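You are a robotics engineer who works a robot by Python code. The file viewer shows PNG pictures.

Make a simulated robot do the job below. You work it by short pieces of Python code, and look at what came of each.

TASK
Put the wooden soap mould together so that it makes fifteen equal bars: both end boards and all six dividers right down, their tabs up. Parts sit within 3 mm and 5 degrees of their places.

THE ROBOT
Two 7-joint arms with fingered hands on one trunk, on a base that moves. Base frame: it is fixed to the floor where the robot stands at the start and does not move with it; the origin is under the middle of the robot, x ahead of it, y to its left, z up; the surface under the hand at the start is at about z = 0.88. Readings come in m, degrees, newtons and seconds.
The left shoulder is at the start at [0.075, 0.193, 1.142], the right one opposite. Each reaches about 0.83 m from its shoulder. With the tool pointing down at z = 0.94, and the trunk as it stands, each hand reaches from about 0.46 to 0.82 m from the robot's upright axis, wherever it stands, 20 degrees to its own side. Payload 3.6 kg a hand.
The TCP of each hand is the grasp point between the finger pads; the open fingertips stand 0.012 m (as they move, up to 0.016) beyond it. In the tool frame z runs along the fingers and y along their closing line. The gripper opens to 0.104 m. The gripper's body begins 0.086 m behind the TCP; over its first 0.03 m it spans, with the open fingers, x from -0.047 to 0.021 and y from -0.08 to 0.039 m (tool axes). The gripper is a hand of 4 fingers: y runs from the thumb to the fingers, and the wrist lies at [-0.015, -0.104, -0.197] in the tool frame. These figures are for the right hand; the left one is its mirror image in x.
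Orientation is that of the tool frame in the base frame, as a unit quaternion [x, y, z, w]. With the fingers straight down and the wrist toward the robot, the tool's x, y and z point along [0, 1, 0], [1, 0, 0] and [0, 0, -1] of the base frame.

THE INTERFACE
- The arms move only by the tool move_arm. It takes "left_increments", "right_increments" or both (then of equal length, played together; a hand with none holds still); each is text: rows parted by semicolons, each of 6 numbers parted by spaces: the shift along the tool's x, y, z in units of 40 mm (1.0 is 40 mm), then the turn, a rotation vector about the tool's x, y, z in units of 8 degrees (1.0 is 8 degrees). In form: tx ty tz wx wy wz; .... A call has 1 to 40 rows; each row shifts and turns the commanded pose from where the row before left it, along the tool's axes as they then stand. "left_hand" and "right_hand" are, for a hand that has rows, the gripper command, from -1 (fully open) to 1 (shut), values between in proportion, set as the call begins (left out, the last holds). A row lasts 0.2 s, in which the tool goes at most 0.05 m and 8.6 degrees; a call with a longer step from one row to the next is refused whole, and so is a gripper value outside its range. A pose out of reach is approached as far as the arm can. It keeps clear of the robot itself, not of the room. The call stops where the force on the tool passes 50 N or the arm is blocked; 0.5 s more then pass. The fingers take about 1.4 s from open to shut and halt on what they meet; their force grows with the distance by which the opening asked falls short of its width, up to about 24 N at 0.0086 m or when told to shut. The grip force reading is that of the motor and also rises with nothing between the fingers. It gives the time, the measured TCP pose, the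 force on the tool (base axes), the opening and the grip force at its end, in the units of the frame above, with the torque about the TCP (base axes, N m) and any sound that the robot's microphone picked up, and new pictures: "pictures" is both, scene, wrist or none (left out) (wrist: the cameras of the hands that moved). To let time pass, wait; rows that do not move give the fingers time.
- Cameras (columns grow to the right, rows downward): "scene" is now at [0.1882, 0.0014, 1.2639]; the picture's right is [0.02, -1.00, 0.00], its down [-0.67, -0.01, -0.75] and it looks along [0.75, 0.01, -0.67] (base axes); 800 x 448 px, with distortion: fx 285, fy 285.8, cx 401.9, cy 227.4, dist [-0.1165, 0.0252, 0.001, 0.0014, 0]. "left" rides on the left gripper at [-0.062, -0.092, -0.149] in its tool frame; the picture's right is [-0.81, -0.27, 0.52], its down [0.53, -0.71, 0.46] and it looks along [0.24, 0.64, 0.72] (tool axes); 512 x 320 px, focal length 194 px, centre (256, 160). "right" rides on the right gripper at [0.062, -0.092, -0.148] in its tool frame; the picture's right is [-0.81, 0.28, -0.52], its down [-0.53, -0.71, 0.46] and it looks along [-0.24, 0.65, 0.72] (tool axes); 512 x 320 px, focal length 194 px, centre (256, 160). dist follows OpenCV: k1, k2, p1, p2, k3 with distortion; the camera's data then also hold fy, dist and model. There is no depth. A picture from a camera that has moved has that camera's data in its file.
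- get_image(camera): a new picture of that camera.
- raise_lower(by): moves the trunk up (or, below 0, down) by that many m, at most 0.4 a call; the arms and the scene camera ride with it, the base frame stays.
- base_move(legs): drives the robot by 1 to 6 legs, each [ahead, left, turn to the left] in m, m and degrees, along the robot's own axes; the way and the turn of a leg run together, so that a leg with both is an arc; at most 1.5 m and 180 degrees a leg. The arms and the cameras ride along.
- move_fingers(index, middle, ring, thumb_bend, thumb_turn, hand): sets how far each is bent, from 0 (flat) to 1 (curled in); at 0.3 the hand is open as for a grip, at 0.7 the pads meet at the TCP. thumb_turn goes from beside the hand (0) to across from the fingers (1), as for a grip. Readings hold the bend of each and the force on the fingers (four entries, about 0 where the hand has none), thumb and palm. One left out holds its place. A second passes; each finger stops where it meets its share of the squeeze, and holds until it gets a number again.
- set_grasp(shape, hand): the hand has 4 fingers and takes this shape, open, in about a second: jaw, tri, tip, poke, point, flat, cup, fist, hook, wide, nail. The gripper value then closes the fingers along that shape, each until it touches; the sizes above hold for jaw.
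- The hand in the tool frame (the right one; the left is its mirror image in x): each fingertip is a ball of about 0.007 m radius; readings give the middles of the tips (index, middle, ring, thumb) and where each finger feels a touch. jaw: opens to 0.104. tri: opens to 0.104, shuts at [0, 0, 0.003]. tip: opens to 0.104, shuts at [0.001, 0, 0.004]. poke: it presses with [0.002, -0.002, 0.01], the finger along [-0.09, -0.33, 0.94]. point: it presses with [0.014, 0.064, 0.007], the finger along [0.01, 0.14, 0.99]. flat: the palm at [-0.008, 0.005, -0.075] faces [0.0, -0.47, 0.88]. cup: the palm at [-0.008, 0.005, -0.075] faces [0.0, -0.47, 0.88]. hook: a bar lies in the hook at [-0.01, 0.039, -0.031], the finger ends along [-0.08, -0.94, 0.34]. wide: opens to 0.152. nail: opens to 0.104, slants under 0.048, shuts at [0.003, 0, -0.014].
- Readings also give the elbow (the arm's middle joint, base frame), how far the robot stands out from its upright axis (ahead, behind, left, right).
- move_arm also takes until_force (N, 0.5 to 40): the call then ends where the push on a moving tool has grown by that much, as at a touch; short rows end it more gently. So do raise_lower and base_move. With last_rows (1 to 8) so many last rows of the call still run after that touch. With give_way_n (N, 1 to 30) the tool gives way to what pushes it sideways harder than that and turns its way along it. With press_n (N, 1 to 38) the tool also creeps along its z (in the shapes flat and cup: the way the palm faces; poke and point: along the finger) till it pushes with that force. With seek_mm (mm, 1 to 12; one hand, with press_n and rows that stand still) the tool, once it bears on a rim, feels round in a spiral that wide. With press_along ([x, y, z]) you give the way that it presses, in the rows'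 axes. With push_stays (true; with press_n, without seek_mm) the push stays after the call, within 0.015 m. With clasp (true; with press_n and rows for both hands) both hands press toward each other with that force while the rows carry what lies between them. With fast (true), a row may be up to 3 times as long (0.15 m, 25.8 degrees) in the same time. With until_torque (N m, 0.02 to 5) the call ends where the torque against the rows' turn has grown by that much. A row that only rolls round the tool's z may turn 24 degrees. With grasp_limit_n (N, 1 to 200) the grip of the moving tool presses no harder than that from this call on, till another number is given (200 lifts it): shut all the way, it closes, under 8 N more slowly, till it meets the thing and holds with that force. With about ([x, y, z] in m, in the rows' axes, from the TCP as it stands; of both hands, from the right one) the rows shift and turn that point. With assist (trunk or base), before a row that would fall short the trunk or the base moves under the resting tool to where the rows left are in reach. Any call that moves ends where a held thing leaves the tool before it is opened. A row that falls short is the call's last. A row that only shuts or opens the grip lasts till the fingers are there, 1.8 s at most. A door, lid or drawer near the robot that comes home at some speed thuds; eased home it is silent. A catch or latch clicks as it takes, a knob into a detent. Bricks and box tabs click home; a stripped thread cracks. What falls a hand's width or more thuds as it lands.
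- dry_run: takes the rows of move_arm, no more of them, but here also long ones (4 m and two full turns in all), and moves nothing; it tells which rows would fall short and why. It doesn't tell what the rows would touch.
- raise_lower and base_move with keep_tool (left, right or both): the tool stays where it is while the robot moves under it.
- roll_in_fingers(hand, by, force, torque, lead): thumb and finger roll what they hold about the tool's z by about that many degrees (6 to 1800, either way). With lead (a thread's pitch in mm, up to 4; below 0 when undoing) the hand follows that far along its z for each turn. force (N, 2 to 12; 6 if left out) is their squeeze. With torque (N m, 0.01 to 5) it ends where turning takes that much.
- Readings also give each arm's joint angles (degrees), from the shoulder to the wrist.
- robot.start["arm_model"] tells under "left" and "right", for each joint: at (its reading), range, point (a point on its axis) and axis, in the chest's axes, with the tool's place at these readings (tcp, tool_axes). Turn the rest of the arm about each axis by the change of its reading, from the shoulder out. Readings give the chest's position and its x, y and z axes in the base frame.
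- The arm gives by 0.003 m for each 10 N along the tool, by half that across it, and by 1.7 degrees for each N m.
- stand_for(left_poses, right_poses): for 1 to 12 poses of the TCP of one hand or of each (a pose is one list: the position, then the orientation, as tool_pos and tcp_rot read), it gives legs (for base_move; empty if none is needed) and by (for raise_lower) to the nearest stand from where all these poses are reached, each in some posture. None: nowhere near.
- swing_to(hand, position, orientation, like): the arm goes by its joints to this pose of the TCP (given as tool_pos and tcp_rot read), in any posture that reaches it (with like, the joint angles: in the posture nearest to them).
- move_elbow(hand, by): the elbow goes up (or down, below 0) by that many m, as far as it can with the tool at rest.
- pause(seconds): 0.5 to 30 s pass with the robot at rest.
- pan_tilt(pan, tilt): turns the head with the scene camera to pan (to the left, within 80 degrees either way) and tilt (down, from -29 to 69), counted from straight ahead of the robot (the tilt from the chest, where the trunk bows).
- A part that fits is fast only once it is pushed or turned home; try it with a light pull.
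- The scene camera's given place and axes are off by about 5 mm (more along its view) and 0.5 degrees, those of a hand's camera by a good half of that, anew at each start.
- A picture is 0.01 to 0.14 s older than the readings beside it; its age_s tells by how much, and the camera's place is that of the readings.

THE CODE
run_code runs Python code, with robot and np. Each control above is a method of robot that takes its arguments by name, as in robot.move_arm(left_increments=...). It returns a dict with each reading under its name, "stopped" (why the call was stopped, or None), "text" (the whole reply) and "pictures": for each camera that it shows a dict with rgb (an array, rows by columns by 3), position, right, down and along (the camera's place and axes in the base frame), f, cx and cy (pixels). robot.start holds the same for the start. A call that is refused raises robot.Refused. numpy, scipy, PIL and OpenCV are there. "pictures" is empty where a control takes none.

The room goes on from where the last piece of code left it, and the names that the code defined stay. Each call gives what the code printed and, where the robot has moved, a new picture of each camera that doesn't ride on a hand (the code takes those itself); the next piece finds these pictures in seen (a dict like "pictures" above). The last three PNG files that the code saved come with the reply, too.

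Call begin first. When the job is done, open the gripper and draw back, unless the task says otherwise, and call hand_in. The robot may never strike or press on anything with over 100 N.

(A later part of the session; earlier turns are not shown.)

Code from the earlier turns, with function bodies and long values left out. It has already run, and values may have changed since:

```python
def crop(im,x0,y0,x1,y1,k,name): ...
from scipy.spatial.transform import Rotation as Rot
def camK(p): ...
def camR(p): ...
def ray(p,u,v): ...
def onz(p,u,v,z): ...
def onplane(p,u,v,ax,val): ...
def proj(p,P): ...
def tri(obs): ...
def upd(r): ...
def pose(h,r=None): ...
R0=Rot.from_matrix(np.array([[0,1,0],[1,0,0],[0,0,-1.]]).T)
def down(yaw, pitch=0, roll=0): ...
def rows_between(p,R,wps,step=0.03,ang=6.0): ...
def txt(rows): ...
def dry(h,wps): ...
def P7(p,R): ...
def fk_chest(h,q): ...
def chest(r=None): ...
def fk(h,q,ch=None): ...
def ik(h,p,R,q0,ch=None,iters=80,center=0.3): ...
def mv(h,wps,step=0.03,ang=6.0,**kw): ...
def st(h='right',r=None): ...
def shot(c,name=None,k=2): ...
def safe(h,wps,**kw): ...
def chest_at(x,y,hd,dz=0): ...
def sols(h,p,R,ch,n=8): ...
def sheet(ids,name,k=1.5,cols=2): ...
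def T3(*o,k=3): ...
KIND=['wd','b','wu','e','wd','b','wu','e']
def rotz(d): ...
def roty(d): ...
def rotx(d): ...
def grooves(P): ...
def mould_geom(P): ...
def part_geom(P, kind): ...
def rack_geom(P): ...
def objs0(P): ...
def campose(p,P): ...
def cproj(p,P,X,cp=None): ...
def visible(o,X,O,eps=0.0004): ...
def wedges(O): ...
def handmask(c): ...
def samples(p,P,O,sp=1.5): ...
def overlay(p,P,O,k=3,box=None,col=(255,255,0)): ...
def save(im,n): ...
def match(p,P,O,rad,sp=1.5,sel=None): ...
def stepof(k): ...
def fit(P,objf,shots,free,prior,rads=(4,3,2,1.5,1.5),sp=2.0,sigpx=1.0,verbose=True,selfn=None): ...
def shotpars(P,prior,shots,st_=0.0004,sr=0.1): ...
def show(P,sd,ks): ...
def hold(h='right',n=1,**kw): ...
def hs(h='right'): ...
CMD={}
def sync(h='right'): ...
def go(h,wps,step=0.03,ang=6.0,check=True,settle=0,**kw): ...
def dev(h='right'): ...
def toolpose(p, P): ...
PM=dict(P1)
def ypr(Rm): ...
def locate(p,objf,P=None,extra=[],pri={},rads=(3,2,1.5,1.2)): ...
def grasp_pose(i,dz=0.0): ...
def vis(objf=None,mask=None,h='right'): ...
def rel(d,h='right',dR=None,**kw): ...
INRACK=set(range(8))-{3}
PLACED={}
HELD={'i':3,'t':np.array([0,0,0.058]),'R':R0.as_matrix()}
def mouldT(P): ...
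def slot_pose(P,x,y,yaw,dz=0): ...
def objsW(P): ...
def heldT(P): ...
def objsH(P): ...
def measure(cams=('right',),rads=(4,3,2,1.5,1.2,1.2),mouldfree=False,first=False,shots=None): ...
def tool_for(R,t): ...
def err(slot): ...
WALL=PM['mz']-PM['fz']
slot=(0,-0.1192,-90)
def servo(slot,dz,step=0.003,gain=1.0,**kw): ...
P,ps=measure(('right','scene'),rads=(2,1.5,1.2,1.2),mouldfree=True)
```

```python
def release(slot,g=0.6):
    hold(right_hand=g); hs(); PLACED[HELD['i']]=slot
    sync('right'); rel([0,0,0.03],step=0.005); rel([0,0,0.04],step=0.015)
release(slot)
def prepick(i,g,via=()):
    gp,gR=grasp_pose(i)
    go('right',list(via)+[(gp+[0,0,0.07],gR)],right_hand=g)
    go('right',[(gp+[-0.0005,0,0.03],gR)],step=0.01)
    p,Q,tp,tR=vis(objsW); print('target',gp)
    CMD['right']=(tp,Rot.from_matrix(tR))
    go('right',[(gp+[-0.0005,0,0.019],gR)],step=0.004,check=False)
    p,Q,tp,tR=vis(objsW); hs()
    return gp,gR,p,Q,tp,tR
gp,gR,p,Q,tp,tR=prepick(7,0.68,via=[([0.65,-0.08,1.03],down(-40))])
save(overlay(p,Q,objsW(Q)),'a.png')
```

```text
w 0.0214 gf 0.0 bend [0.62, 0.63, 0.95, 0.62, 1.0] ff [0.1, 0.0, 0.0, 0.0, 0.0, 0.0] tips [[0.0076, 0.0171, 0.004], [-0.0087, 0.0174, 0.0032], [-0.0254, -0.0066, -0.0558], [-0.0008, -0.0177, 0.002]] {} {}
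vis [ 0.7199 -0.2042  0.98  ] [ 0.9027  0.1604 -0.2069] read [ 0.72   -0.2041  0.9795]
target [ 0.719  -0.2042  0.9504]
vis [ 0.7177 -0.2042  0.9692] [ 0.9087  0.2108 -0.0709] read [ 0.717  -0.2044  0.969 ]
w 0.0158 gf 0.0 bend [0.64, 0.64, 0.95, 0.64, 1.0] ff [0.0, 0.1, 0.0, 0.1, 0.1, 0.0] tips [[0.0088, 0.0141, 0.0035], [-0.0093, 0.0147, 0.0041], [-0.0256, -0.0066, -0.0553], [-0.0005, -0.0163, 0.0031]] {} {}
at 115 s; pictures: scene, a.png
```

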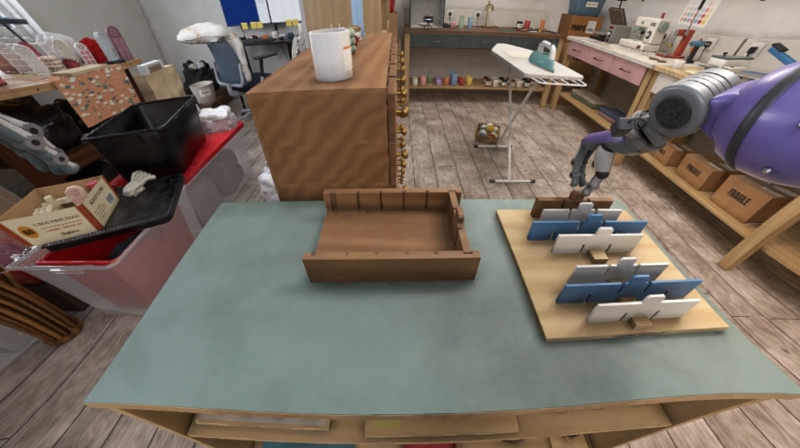

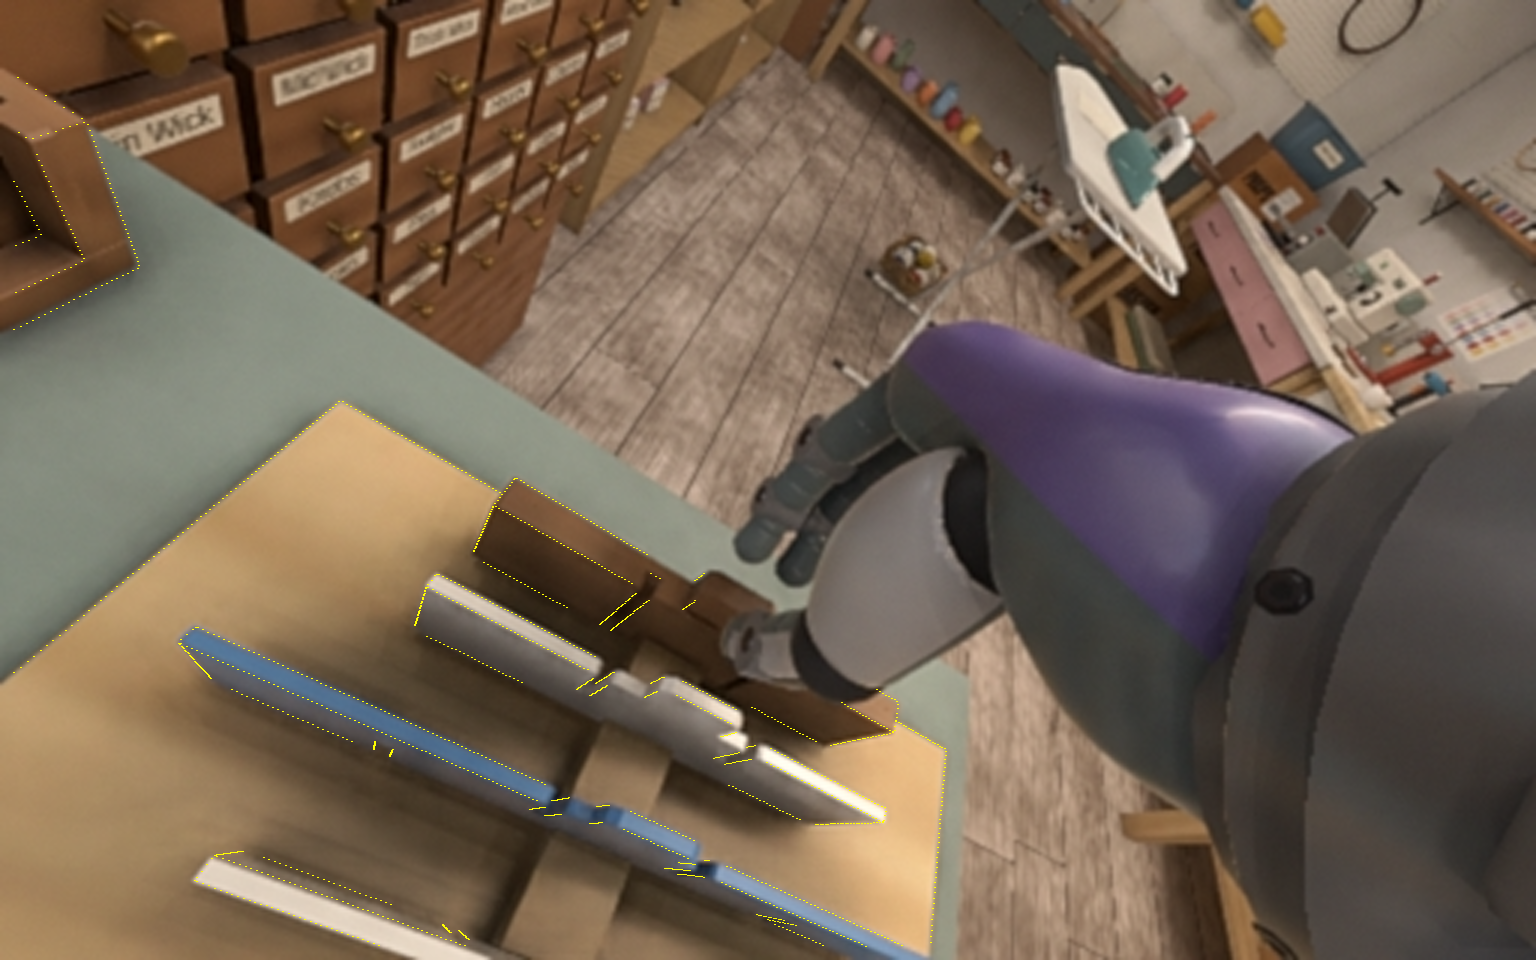

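```python
def pick(i,gp,gR,tp,tR,lim=15):
    CMD['right']=(tp,Rot.from_matrix(tR))
    tgt=gp.copy(); tgt[:2]=tp[:2]+0.7*(gp[:2]-tp[:2])
    r=go('right',[(tgt+[0,0,0.0003],gR)],step=0.002,until_force=3,check=False); hs()
    p,Q,tp,tR=vis(objsW)
    if r['stopped']: return False
    hold(right_hand=1.0,grasp_limit_n=lim); hold(n=2); st(); hs()
    r=rel([0,0,0.02],step=0.004,until_force=8)
    if r['stopped']: return False
    rel([0,0,0.06],step=0.01); st(); hs()
    INRACK.discard(i); HELD.update(i=i,t=np.array([0,0,0.0575]),R=R0.as_matrix())
    return True
if pick(7,gp,gR,tp,tR):
    P,ps=measure(('right','scene'))
    save(overlay(ps[0],P,objsH(P),k=6,box=(130,120,330,290)),'a.png')
```

```text
w 0.0158 gf 0.2 bend [0.64, 0.64, 0.95, 0.64, 1.0] ff [0.0, 0.1, 0.0, 0.0, 0.1, 0.1] tips [[0.0088, 0.0141, 0.0035], [-0.0093, 0.0147, 0.0041], [-0.0256, -0.0066, -0.0553], [-0.0005, -0.0163, 0.0031]] {} {}
vis [ 0.7198 -0.2042  0.9501] [ 0.9162 -0.1815  0.151 ] read [ 0.7199 -0.2038  0.9505]
right t 119.6 p [ 0.7201 -0.2043  0.9506] ypr [0.81 0.   0.32] F [1.0, -0.9, 0.0] M [0.03, -0.04, -0.02] w 0.0043 q [135.8, 58.2, -113.4, 81.0, 84.2, -47.2, 26.5]
w 0.0043 gf 15.1 bend [0.69, 0.69, 1.0, 0.67, 1.0] ff [9.2, 5.8, 0.0, 0.1, 14.0, 0.1] tips [[0.0097, 0.0076, 0.0037], [-0.0079, 0.0092, 0.0038], [-0.0256, -0.0077, -0.0619], [0.0003, -0.0115, 0.0033]] {'right_touch': [[0.0101, 0.0045, 0.004], [-0.0079, 0.004, 0.0045], None, [0.0001, -0.0068, 0.0036]]} {}
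right t 122.8 p [ 0.7177 -0.2042  1.0294] ypr [ 1.14 -0.4   0.25] F [0.5, 0.4, -0.8] M [-0.03, 0.01, 0.01] w 0.0046 q [144.0, 57.3, -111.2, 79.0, 89.6, -56.5, 22.2]
w 0.0046 gf 14.7 bend [0.69, 0.69, 1.0, 0.67, 1.0] ff [7.7, 6.0, 0.0, 0.0, 13.7, 0.0] tips [[0.0082, 0.0079, 0.0037], [-0.0079, 0.0092, 0.0038], [-0.0248, -0.0045, -0.066], [0.0003, -0.0115, 0.0033]] {'right_touch': [[0.0086, 0.0039, 0.0042], [-0.0079, 0.004, 0.0036], None, [-0.0002, -0.0057, 0.003]]} {}
in hand mm [-1.  -2.  57.2] rot(tilt,lean,yaw) [-1.19 -0.42  1.34] sd [0.27 0.22 0.32 0.24 0.33 0.13] tool-read [ 1.5 -0.7 -0.8]
at 123 s; pictures: scene, a.png
```

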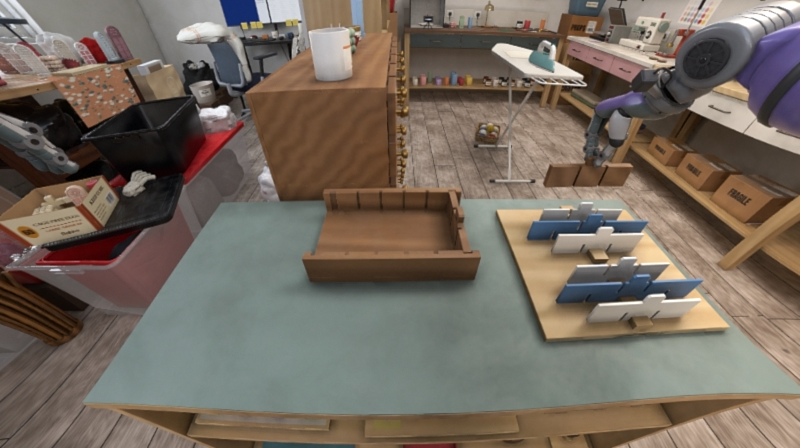

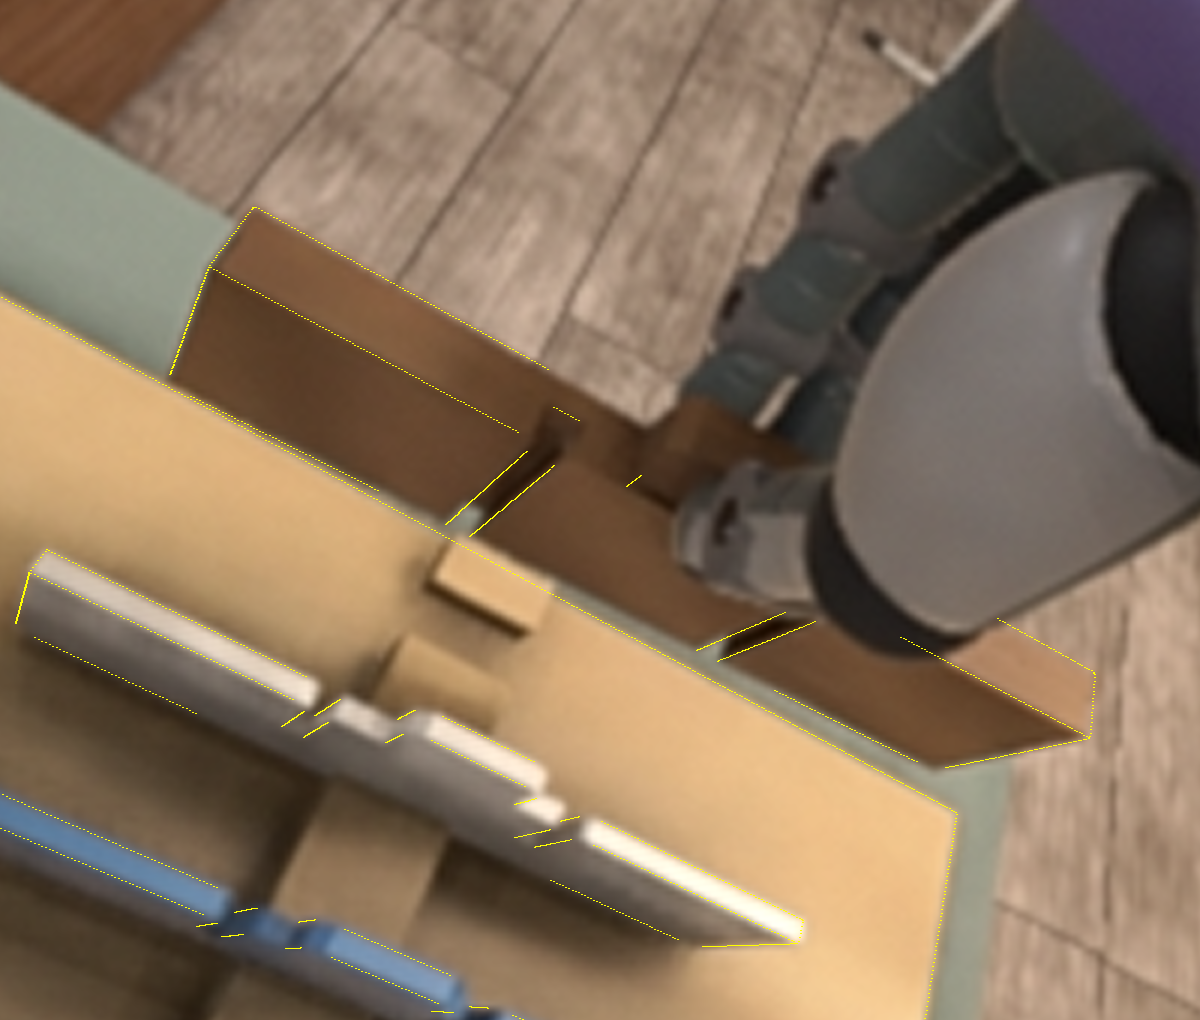

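```python
def hover(slot,via):
    tp,tR=tool_for(*slot_pose(PM,*slot,dz=WALL+0.012)); print(tp)
    go('right',list(via)+[([tp[0],tp[1],1.04],tR)],step=0.02,ang=5)
    go('right',[(tp,tR)],step=0.008); st(); hs()
    P,ps=measure(('right','scene'),mouldfree=True); err(slot)
    servo(slot,WALL+0.0035,gain=0.7)
    P,ps=measure(('right','scene'),rads=(2,1.5,1.2,1.2),mouldfree=True); err(slot)
    views(P,ps)
def views(P,ps):
    save(overlay(ps[0],P,objsH(P),k=6,box=(100,110,340,300)),'a.png')
    save(overlay(ps[1],P,objsH(P),k=6,box=(290,150,500,290)),'b.png')
slot=(0,0.1192,90)
hover(slot,[([0.66,-0.05,1.04],down(35))])
```

```text
[0.6493 0.288  1.0095]
right t 129.6 p [0.6482 0.2868 1.0095] ypr [89.77  1.15 -0.23] F [0.0, 0.1, 0.0] M [-0.01, 0.0, -0.01] w 0.0054 q [126.9, 1.4, -89.6, 52.5, 119.9, -66.9, -42.3]
w 0.0054 gf 14.8 bend [0.7, 0.69, 1.0, 0.67, 1.0] ff [8.5, 5.8, 0.0, 0.0, 14.4, 0.0] tips [[0.0096, 0.0069, 0.005], [-0.0079, 0.0092, 0.0038], [-0.0248, -0.0045, -0.066], [0.0003, -0.0115, 0.0033]] {'right_touch': [[0.0085, 0.0029, 0.0034], [-0.0079, 0.0036, 0.0048], None, [-0.0001, -0.0058, 0.0032]]} {}
in hand mm [ 0.2 -2.2 57.3] rot(tilt,lean,yaw) [-0.02 -0.26  3.03] sd [0.34 0.46 0.46 0.31 0.34 0.16] tool-read [0.5 0.2 1.6]
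mx=652.10(0.35)  my=166.54(0.23)  mth=1.08(0.09)
ERR across,along,height [-0.8   2.52 58.69] tilt,lean,yaw [ 1.07 -0.37  1.5 ] ends [-3.   2.5 60.2] [ 1.4  2.6 57.2]
in hand mm [ 0.4 -2.4 56.8] rot(tilt,lean,yaw) [ 0.29 -0.3   3.17] sd [0.35 0.46 0.46 0.31 0.34 0.16] tool-read [-1.4 -0.7  1.3]
mx=651.68(0.34)  my=166.66(0.23)  mth=1.09(0.09)
ERR across,along,height [-0.27  1.41 48.98] tilt,lean,yaw [ 0.26 -0.26  0.89] ends [-1.6  1.4 49.3] [ 1.   1.4 48.6]
at 131 s; pictures: scene, a.png, b.png
```

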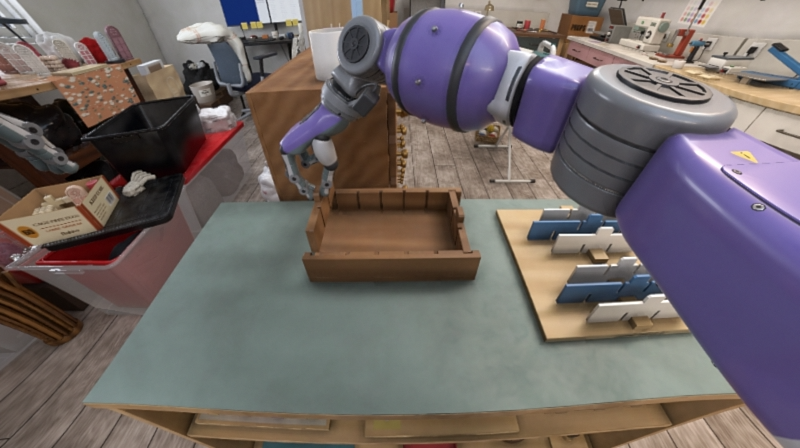

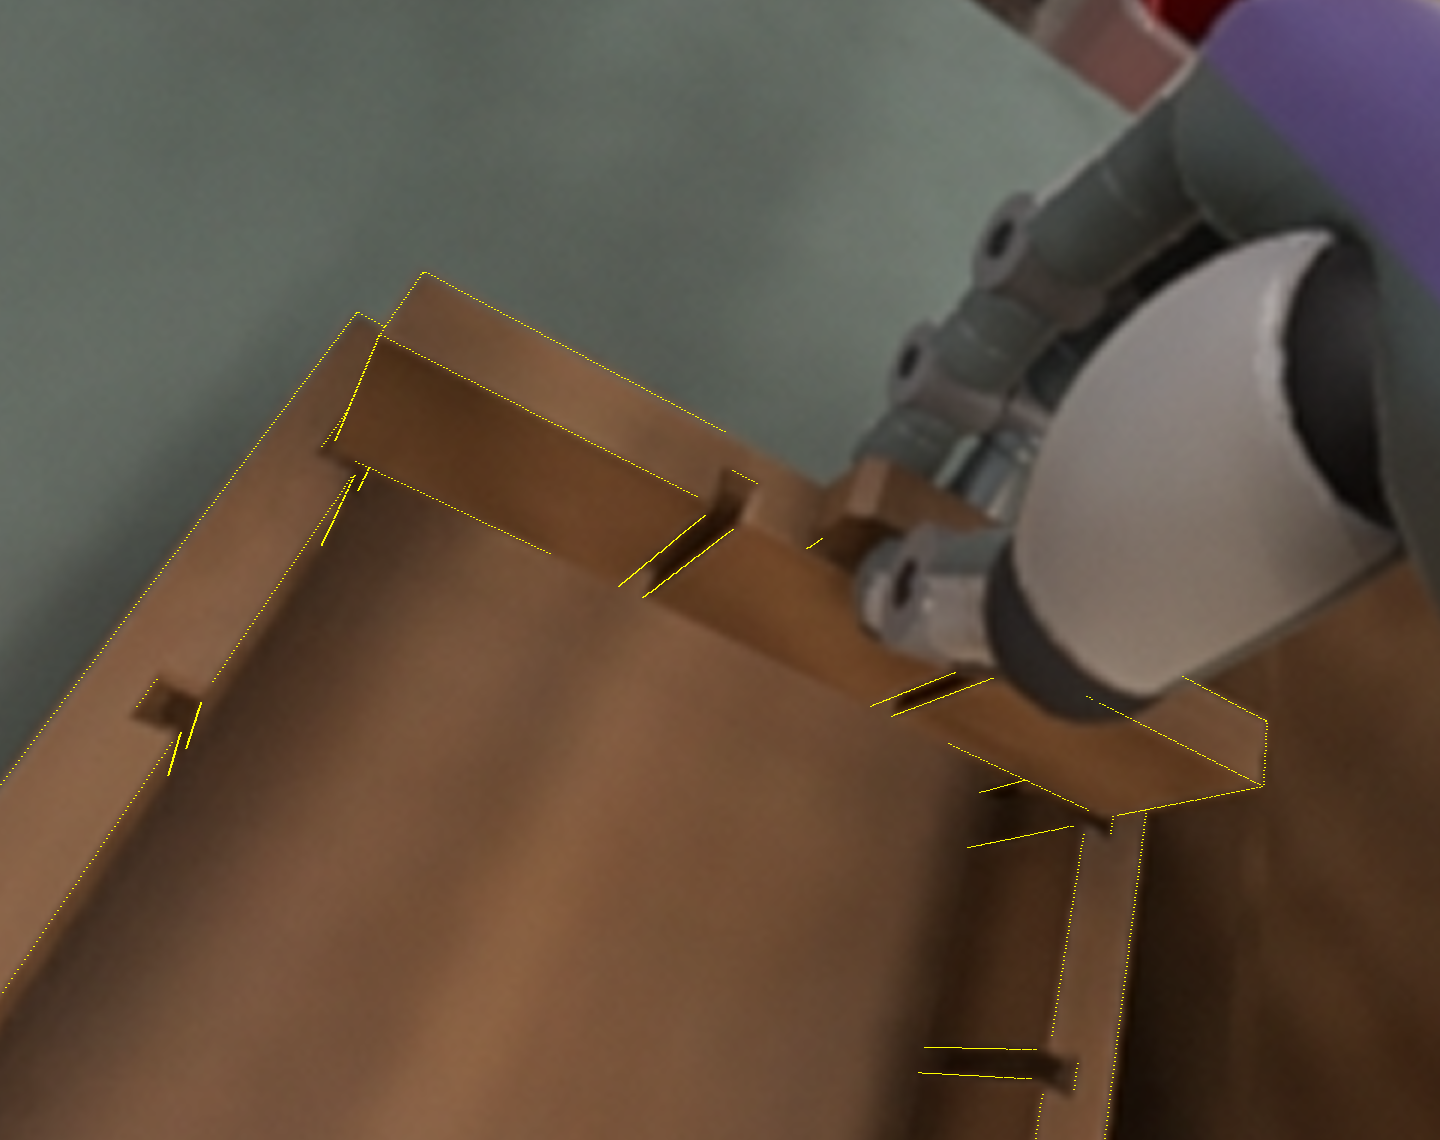

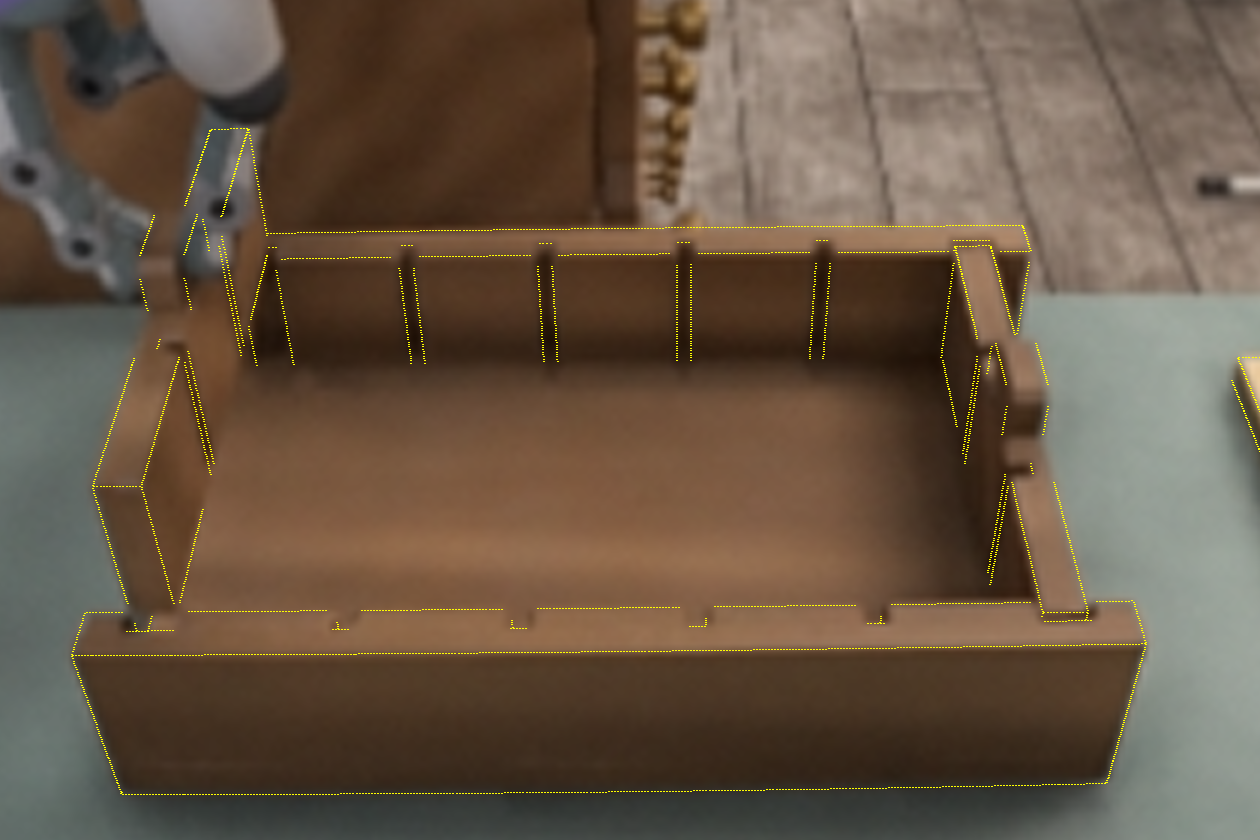

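```python
def align(slot,dz,n=4,tolE=0.0006,tolA=0.0005):
    L=PM['L'+KIND[HELD['i']][0]]
    for k in range(n):
        e,a=err(slot) if k==0 else (e,a)
        if abs(e[0])+abs(np.radians(a[2]))*L<tolE and abs(e[1])<tolA and abs(a[0])<0.6 and abs(a[1])<0.8: return True
        servo(slot,dz,gain=0.8)
        P,ps=measure(('right','scene'),rads=(2,1.5,1.2,1.2),mouldfree=True); e,a=err(slot)
    return abs(e[0])+abs(np.radians(a[2]))*L<tolE*1.5 and abs(e[1])<tolA*1.5
ok=align(slot,WALL+0.003); print(ok); hs()
if ok:
    rel([0,0,-0.015],step=0.0015,until_force=4); st()
    P,ps=measure(('right','scene'),rads=(2,1.5,1.2,1.2),mouldfree=True); err(slot); views(P,ps)
```

```text
ERR across,along,height [-0.27  1.41 48.98] tilt,lean,yaw [ 0.26 -0.26  0.89] ends [-1.6  1.4 49.3] [ 1.   1.4 48.6]
in hand mm [ 0.4 -2.3 57.1] rot(tilt,lean,yaw) [ 0.21 -0.35  3.09] sd [0.35 0.46 0.45 0.31 0.34 0.17] tool-read [-0.7 -0.2 -0.5]
mx=651.64(0.34)  my=166.52(0.23)  mth=1.16(0.09)
ERR across,along,height [ 0.08  0.02 48.  ] tilt,lean,yaw [0.21 0.04 0.1 ] ends [-0.1  0.  48.3] [ 0.2  0.  47.7]
True
w 0.0054 gf 15.2 bend [0.7, 0.69, 1.0, 0.67, 1.0] ff [8.7, 5.7, 0.0, 0.0, 14.3, 0.0] tips [[0.0096, 0.0069, 0.005], [-0.0079, 0.0092, 0.0038], [-0.0248, -0.0045, -0.066], [0.0003, -0.0115, 0.0033]] {'right_touch': [[0.008, 0.0033, 0.0031], [-0.0089, 0.0042, 0.0038], None, [-0.0001, -0.0057, 0.0032]]} {}
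right t 134.1 p [0.6505 0.2885 0.9849] ypr [88.17  0.01 -0.69] F [0.2, 1.0, -0.9] M [0.03, 0.01, 0.01] w 0.0054 q [126.8, 2.2, -94.4, 55.4, 120.8, -61.4, -41.1]
in hand mm [ 0.5 -2.5 56.9] rot(tilt,lean,yaw) [ 0.18 -0.23  3.09] sd [0.35 0.47 0.49 0.36 0.38 0.19] tool-read [-1.   0.4 -0.4]
mx=651.53(0.34)  my=166.75(0.23)  mth=1.18(0.09)
ERR across,along,height [-0.18  0.3  32.58] tilt,lean,yaw [0.28 0.43 0.12] ends [-0.4  0.3 33. ] [-0.   0.3 32.2]
at 134 s; pictures: scene, a.png, b.png
```

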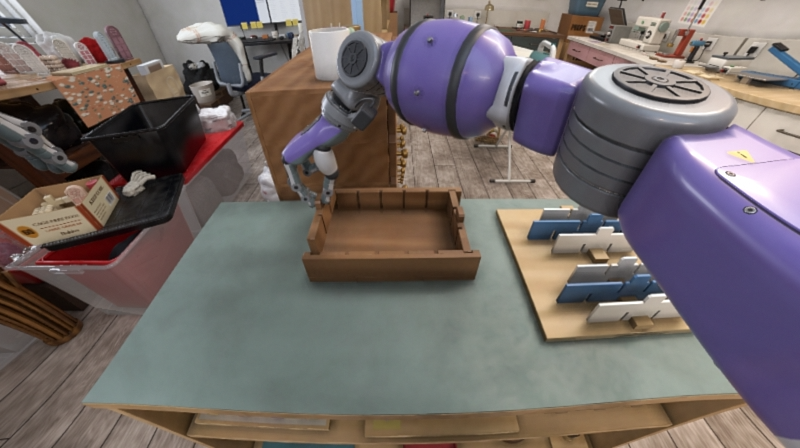

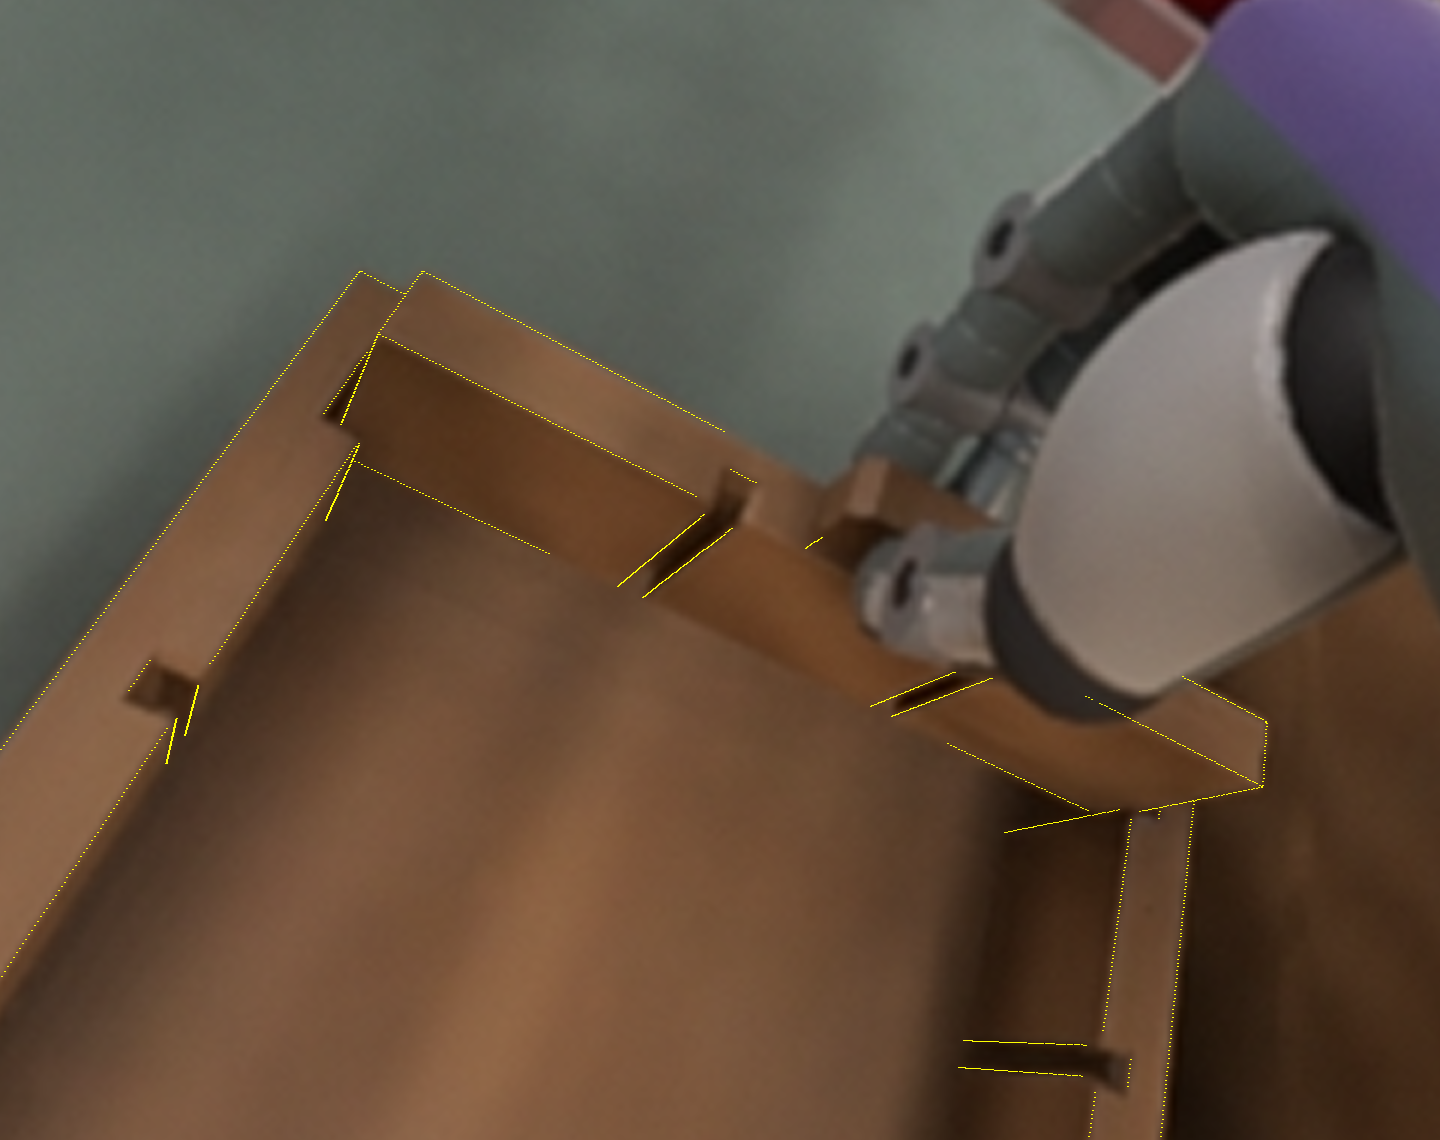

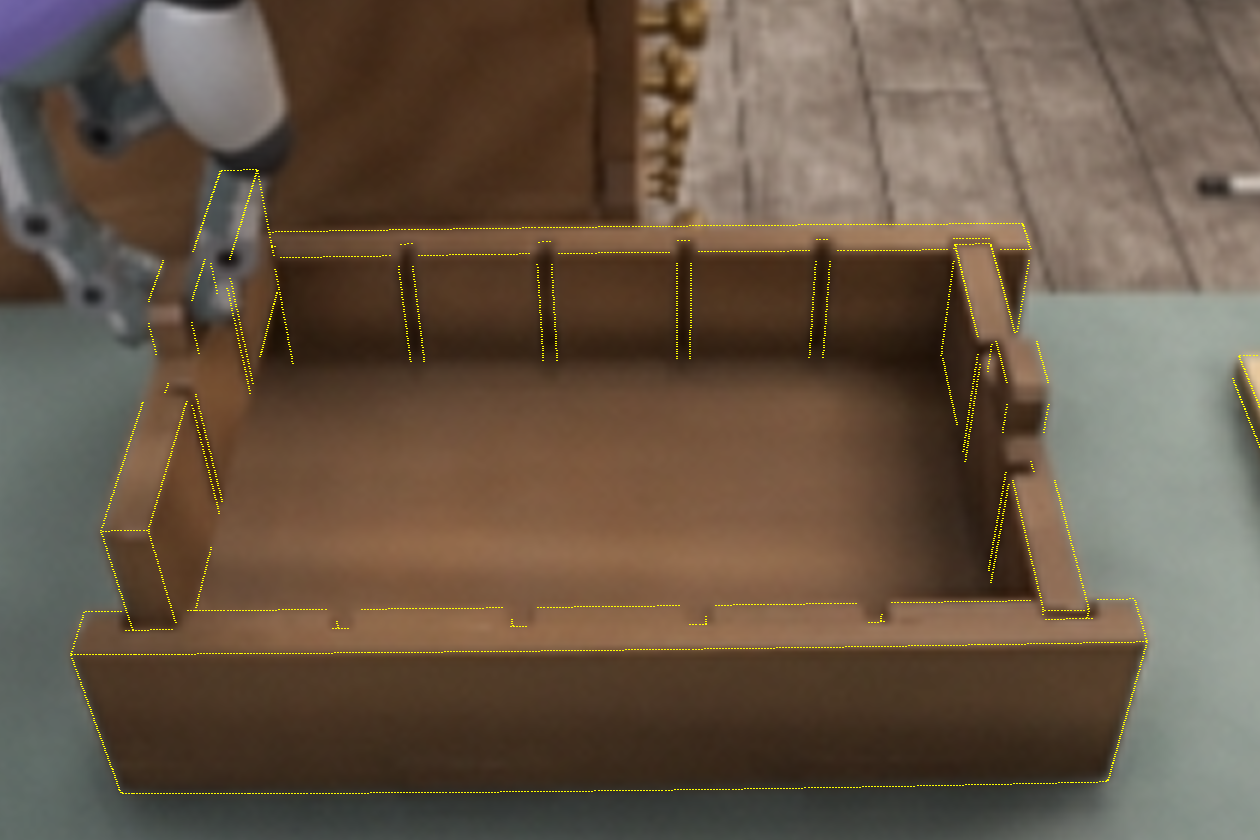

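```python
def seat(slot):
    e,a=err(slot)
    r=rel([0,0,-(e[2]-0.004)],step=0.003,until_force=5); st()
    if not r['stopped']: r=rel([0,0,-0.009],step=0.001,until_force=4); st(); hs()
    P,ps=measure(('right','scene'),rads=(2,1.5,1.2,1.2),mouldfree=True); e,a=err(slot); views(P,ps); return e,a
e,a=seat(slot)
```

```text
ERR across,along,height [-0.18  0.3  32.58] tilt,lean,yaw [0.28 0.43 0.12] ends [-0.4  0.3 33. ] [-0.   0.3 32.2]
right t 136.5 p [0.6502 0.2897 0.9558] ypr [88.17  0.01 -0.69] F [1.4, -0.8, -0.4] M [-0.01, -0.02, 0.04] w 0.0046 q [123.8, 2.4, -94.8, 56.0, 118.9, -59.3, -41.8]
STOPPED stopped in row 7 (right hand): the force on the tool changed by as much as was asked; the commanded pose now lies on the row's line, as far along as the tool got
right t 138.3 p [0.6504 0.2888 0.9529] ypr [88.17  0.01 -0.57] F [0.6, -0.4, 0.4] M [0.01, -0.02, 0.01] w 0.0047 q [123.4, 2.4, -94.7, 55.9, 118.6, -59.2, -41.9]
w 0.0047 gf 15.0 bend [0.7, 0.69, 1.0, 0.67, 1.0] ff [8.5, 5.5, 0.0, 0.0, 14.0, 0.0] tips [[0.0096, 0.0069, 0.005], [-0.0079, 0.0089, 0.0027], [-0.0248, -0.0045, -0.066], [-0.0004, -0.012, 0.0026]] {'right_touch': [[0.0089, 0.0024, 0.0037], [-0.0089, 0.0037, 0.0031], None, [0.0001, -0.0083, 0.0031]]} {}
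in hand mm [ 0.2 -1.9 57.2] rot(tilt,lean,yaw) [ 0.09 -0.78  3.12] sd [0.4  0.51 0.57 0.41 0.51 0.24] tool-read [ 0.2 -0.7 -0. ]
mx=651.85(0.35)  my=166.61(0.24)  mth=1.15(0.09)
ERR across,along,height [-0.28 -0.69  0.58] tilt,lean,yaw [ 0.2  -0.08  0.14] ends [-0.5 -0.7  0.9] [-0.1 -0.7  0.3]
at 138 s; pictures: scene, a.png, b.png
```

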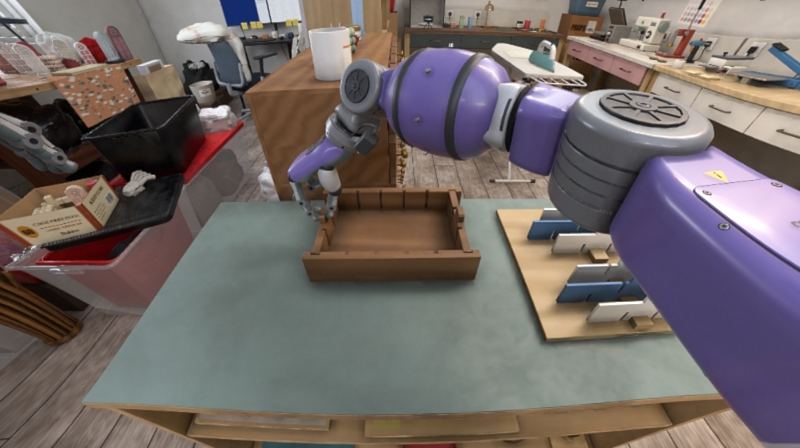

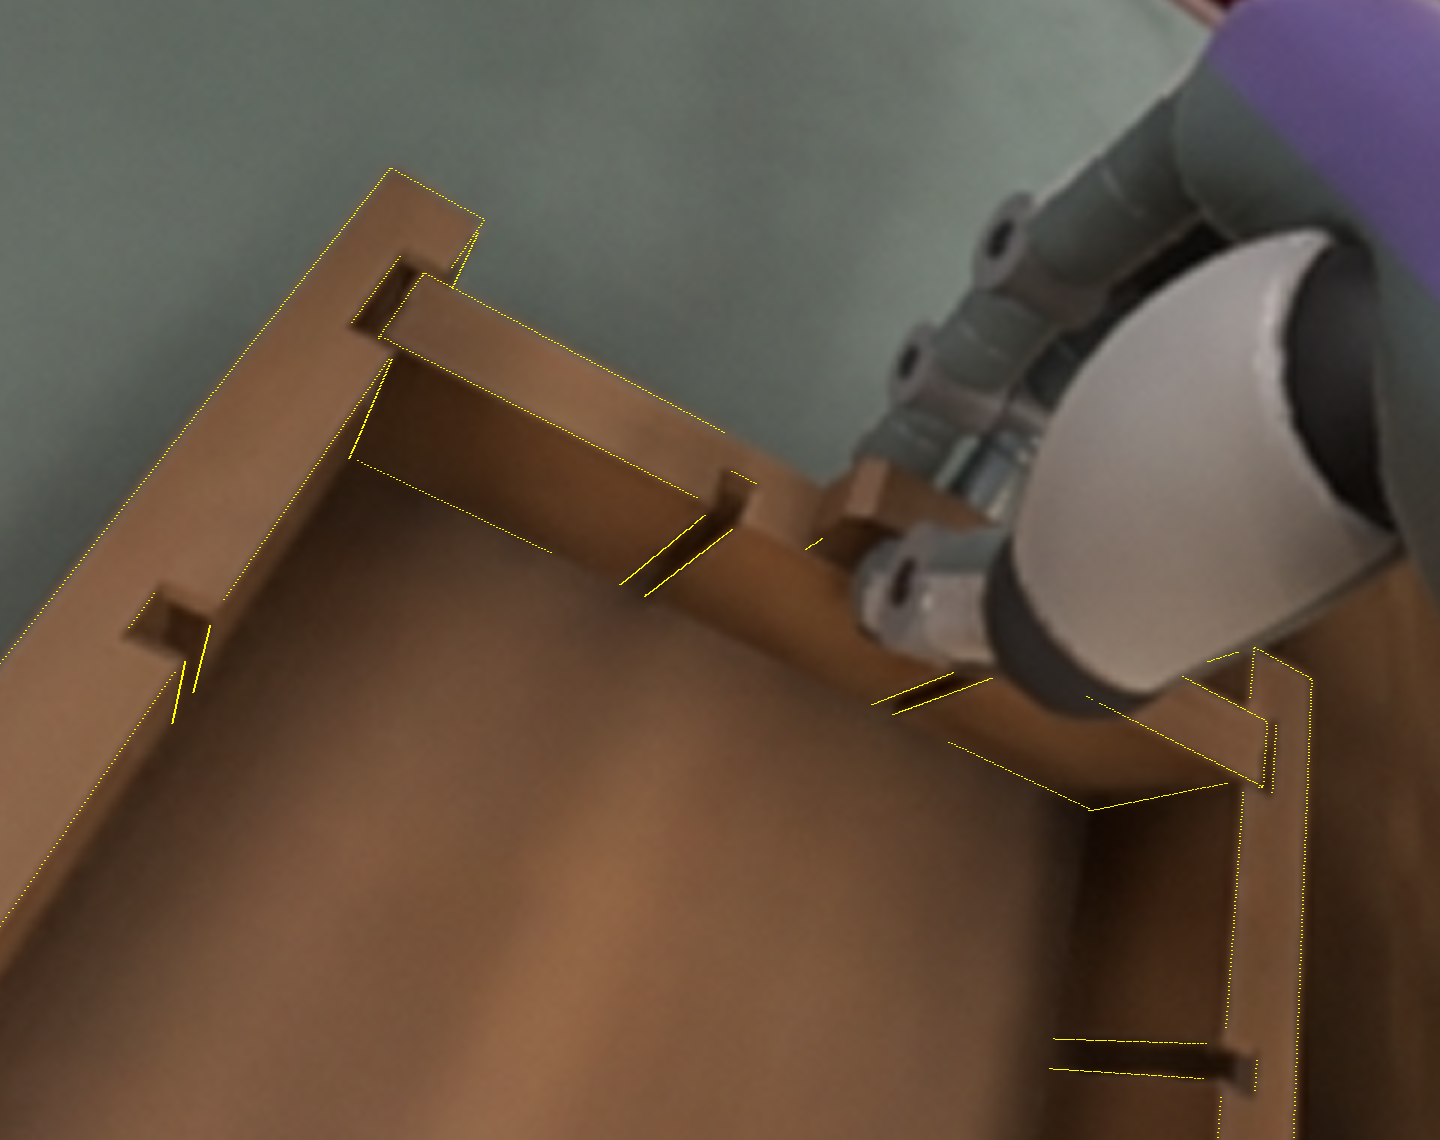

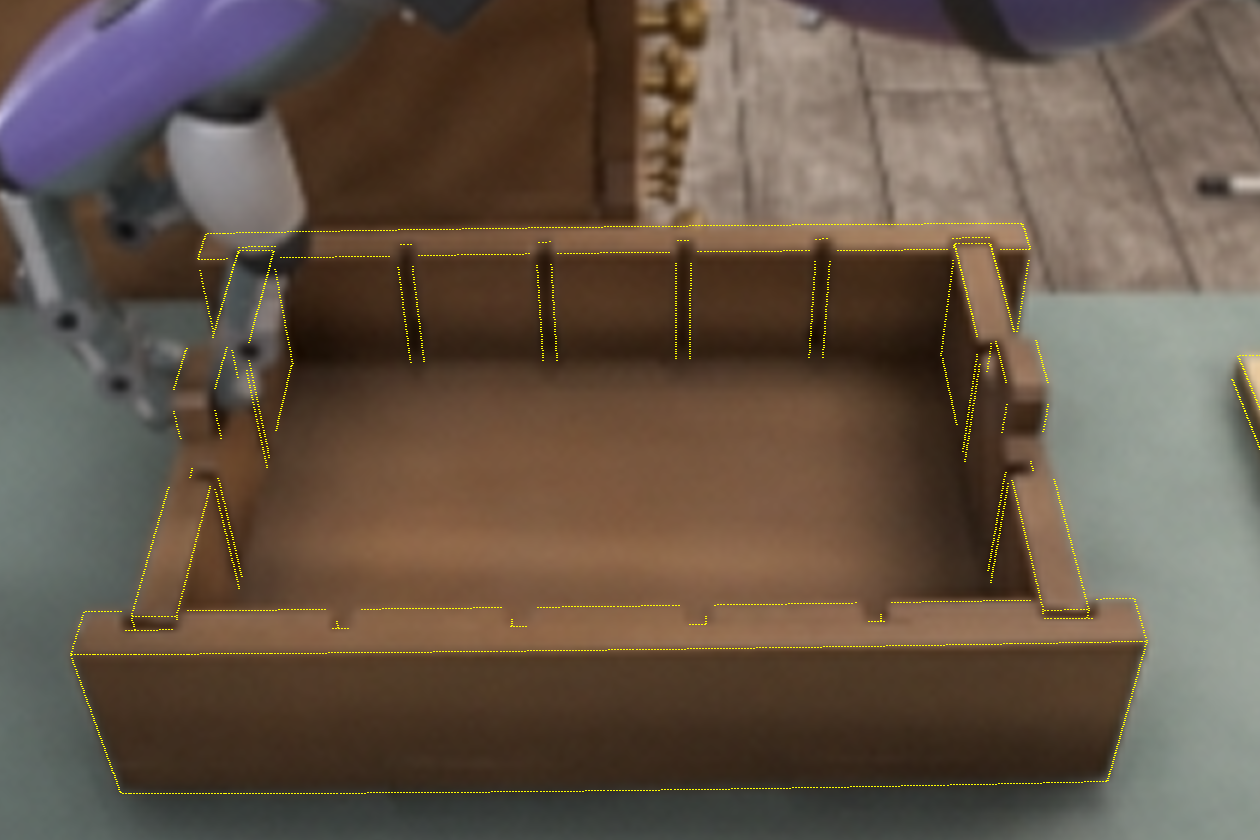

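```python
release(slot)
gp,gR,p,Q,tp,tR=prepick(6,0.75,via=[([0.66,0.1,1.04],down(60)),([0.66,-0.05,1.04],down(30))])
if pick(6,gp,gR,tp,tR,lim=12):
    P,ps=measure(('right','scene'))
    save(overlay(ps[0],P,objsH(P),k=6,box=(130,120,330,290)),'a.png')
```

```text
w 0.0196 gf 0.1 bend [0.62, 0.62, 0.96, 0.63, 1.0] ff [0.0, 0.1, 0.0, 0.0, 0.0, 0.0] tips [[0.009, 0.0169, 0.004], [-0.0088, 0.0182, 0.0044], [-0.0248, -0.0067, -0.0555], [-0.0005, -0.0182, 0.0036]] {} {}
vis [ 0.6846 -0.2053  0.9807] [ 0.7707 -0.0538 -0.1997] read [ 0.6842 -0.2051  0.9808]
target [ 0.6843 -0.2047  0.9504]
vis [ 0.6831 -0.2043  0.9694] [ 0.7706 -0.0668 -0.2043] read [ 0.6833 -0.2053  0.9708]
w 0.0115 gf 0.1 bend [0.65, 0.65, 0.95, 0.66, 1.0] ff [0.0, 0.0, 0.1, 0.1, 0.0, 0.1] tips [[0.0091, 0.0125, 0.0041], [-0.0091, 0.013, 0.0043], [-0.0251, -0.0073, -0.0552], [-0.0002, -0.0135, 0.0031]] {} {}
w 0.0115 gf 0.1 bend [0.65, 0.65, 0.95, 0.66, 1.0] ff [0.0, 0.0, 0.0, 0.0, 0.1, 0.0] tips [[0.0091, 0.0125, 0.0041], [-0.0091, 0.013, 0.0043], [-0.0251, -0.0073, -0.0552], [-0.0002, -0.0135, 0.0031]] {} {}
vis [ 0.6844 -0.2044  0.9507] [ 0.8448 -0.136   0.4105] read [ 0.6843 -0.2045  0.9508]
right t 153.5 p [ 0.6843 -0.2045  0.951 ] ypr [ 0.81 -0.08  0.41] F [0.3, 0.8, 0.3] M [0.02, -0.04, 0.0] w 0.0001 q [140.4, 64.2, -117.0, 91.1, 80.4, -48.0, 31.5]
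w 0.0001 gf 11.6 bend [0.69, 0.7, 1.0, 0.7, 1.0] ff [5.6, 6.1, 0.0, 0.0, 11.7, 0.0] tips [[0.0088, 0.0065, 0.0042], [-0.0097, 0.0075, 0.0037], [-0.0246, -0.0065, -0.0621], [-0.0001, -0.0074, 0.0033]] {'right_touch': [[0.0093, 0.0027, 0.0035], [-0.0085, 0.0021, 0.0042], None, [-0.0004, -0.0018, 0.0032]]} {}
right t 156.7 p [ 0.6842 -0.206   1.03  ] ypr [0.81 0.   0.32] F [0.5, 0.8, -0.9] M [0.01, -0.01, -0.02] w 0.0001 q [150.0, 63.0, -115.1, 88.7, 87.8, -58.0, 26.3]
w 0.0001 gf 12.5 bend [0.69, 0.7, 1.0, 0.7, 1.0] ff [5.7, 6.3, 0.0, 0.1, 12.1, 0.0] tips [[0.0088, 0.0065, 0.0042], [-0.0086, 0.0061, 0.0037], [-0.0255, -0.0053, -0.0661], [-0.0001, -0.0074, 0.0033]] {'right_touch': [[0.0096, 0.0029, 0.0032], [-0.0076, 0.0026, 0.0041], None, [-0.0003, -0.0013, 0.0028]]} {}
in hand mm [-1.5 -1.9 57.1] rot(tilt,lean,yaw) [-1.32  1.42 -2.3 ] sd [0.29 0.25 0.34 0.26 0.33 0.17] tool-read [ 0.2  1.3 -0.4]
at 157 s; pictures: scene, a.png
```

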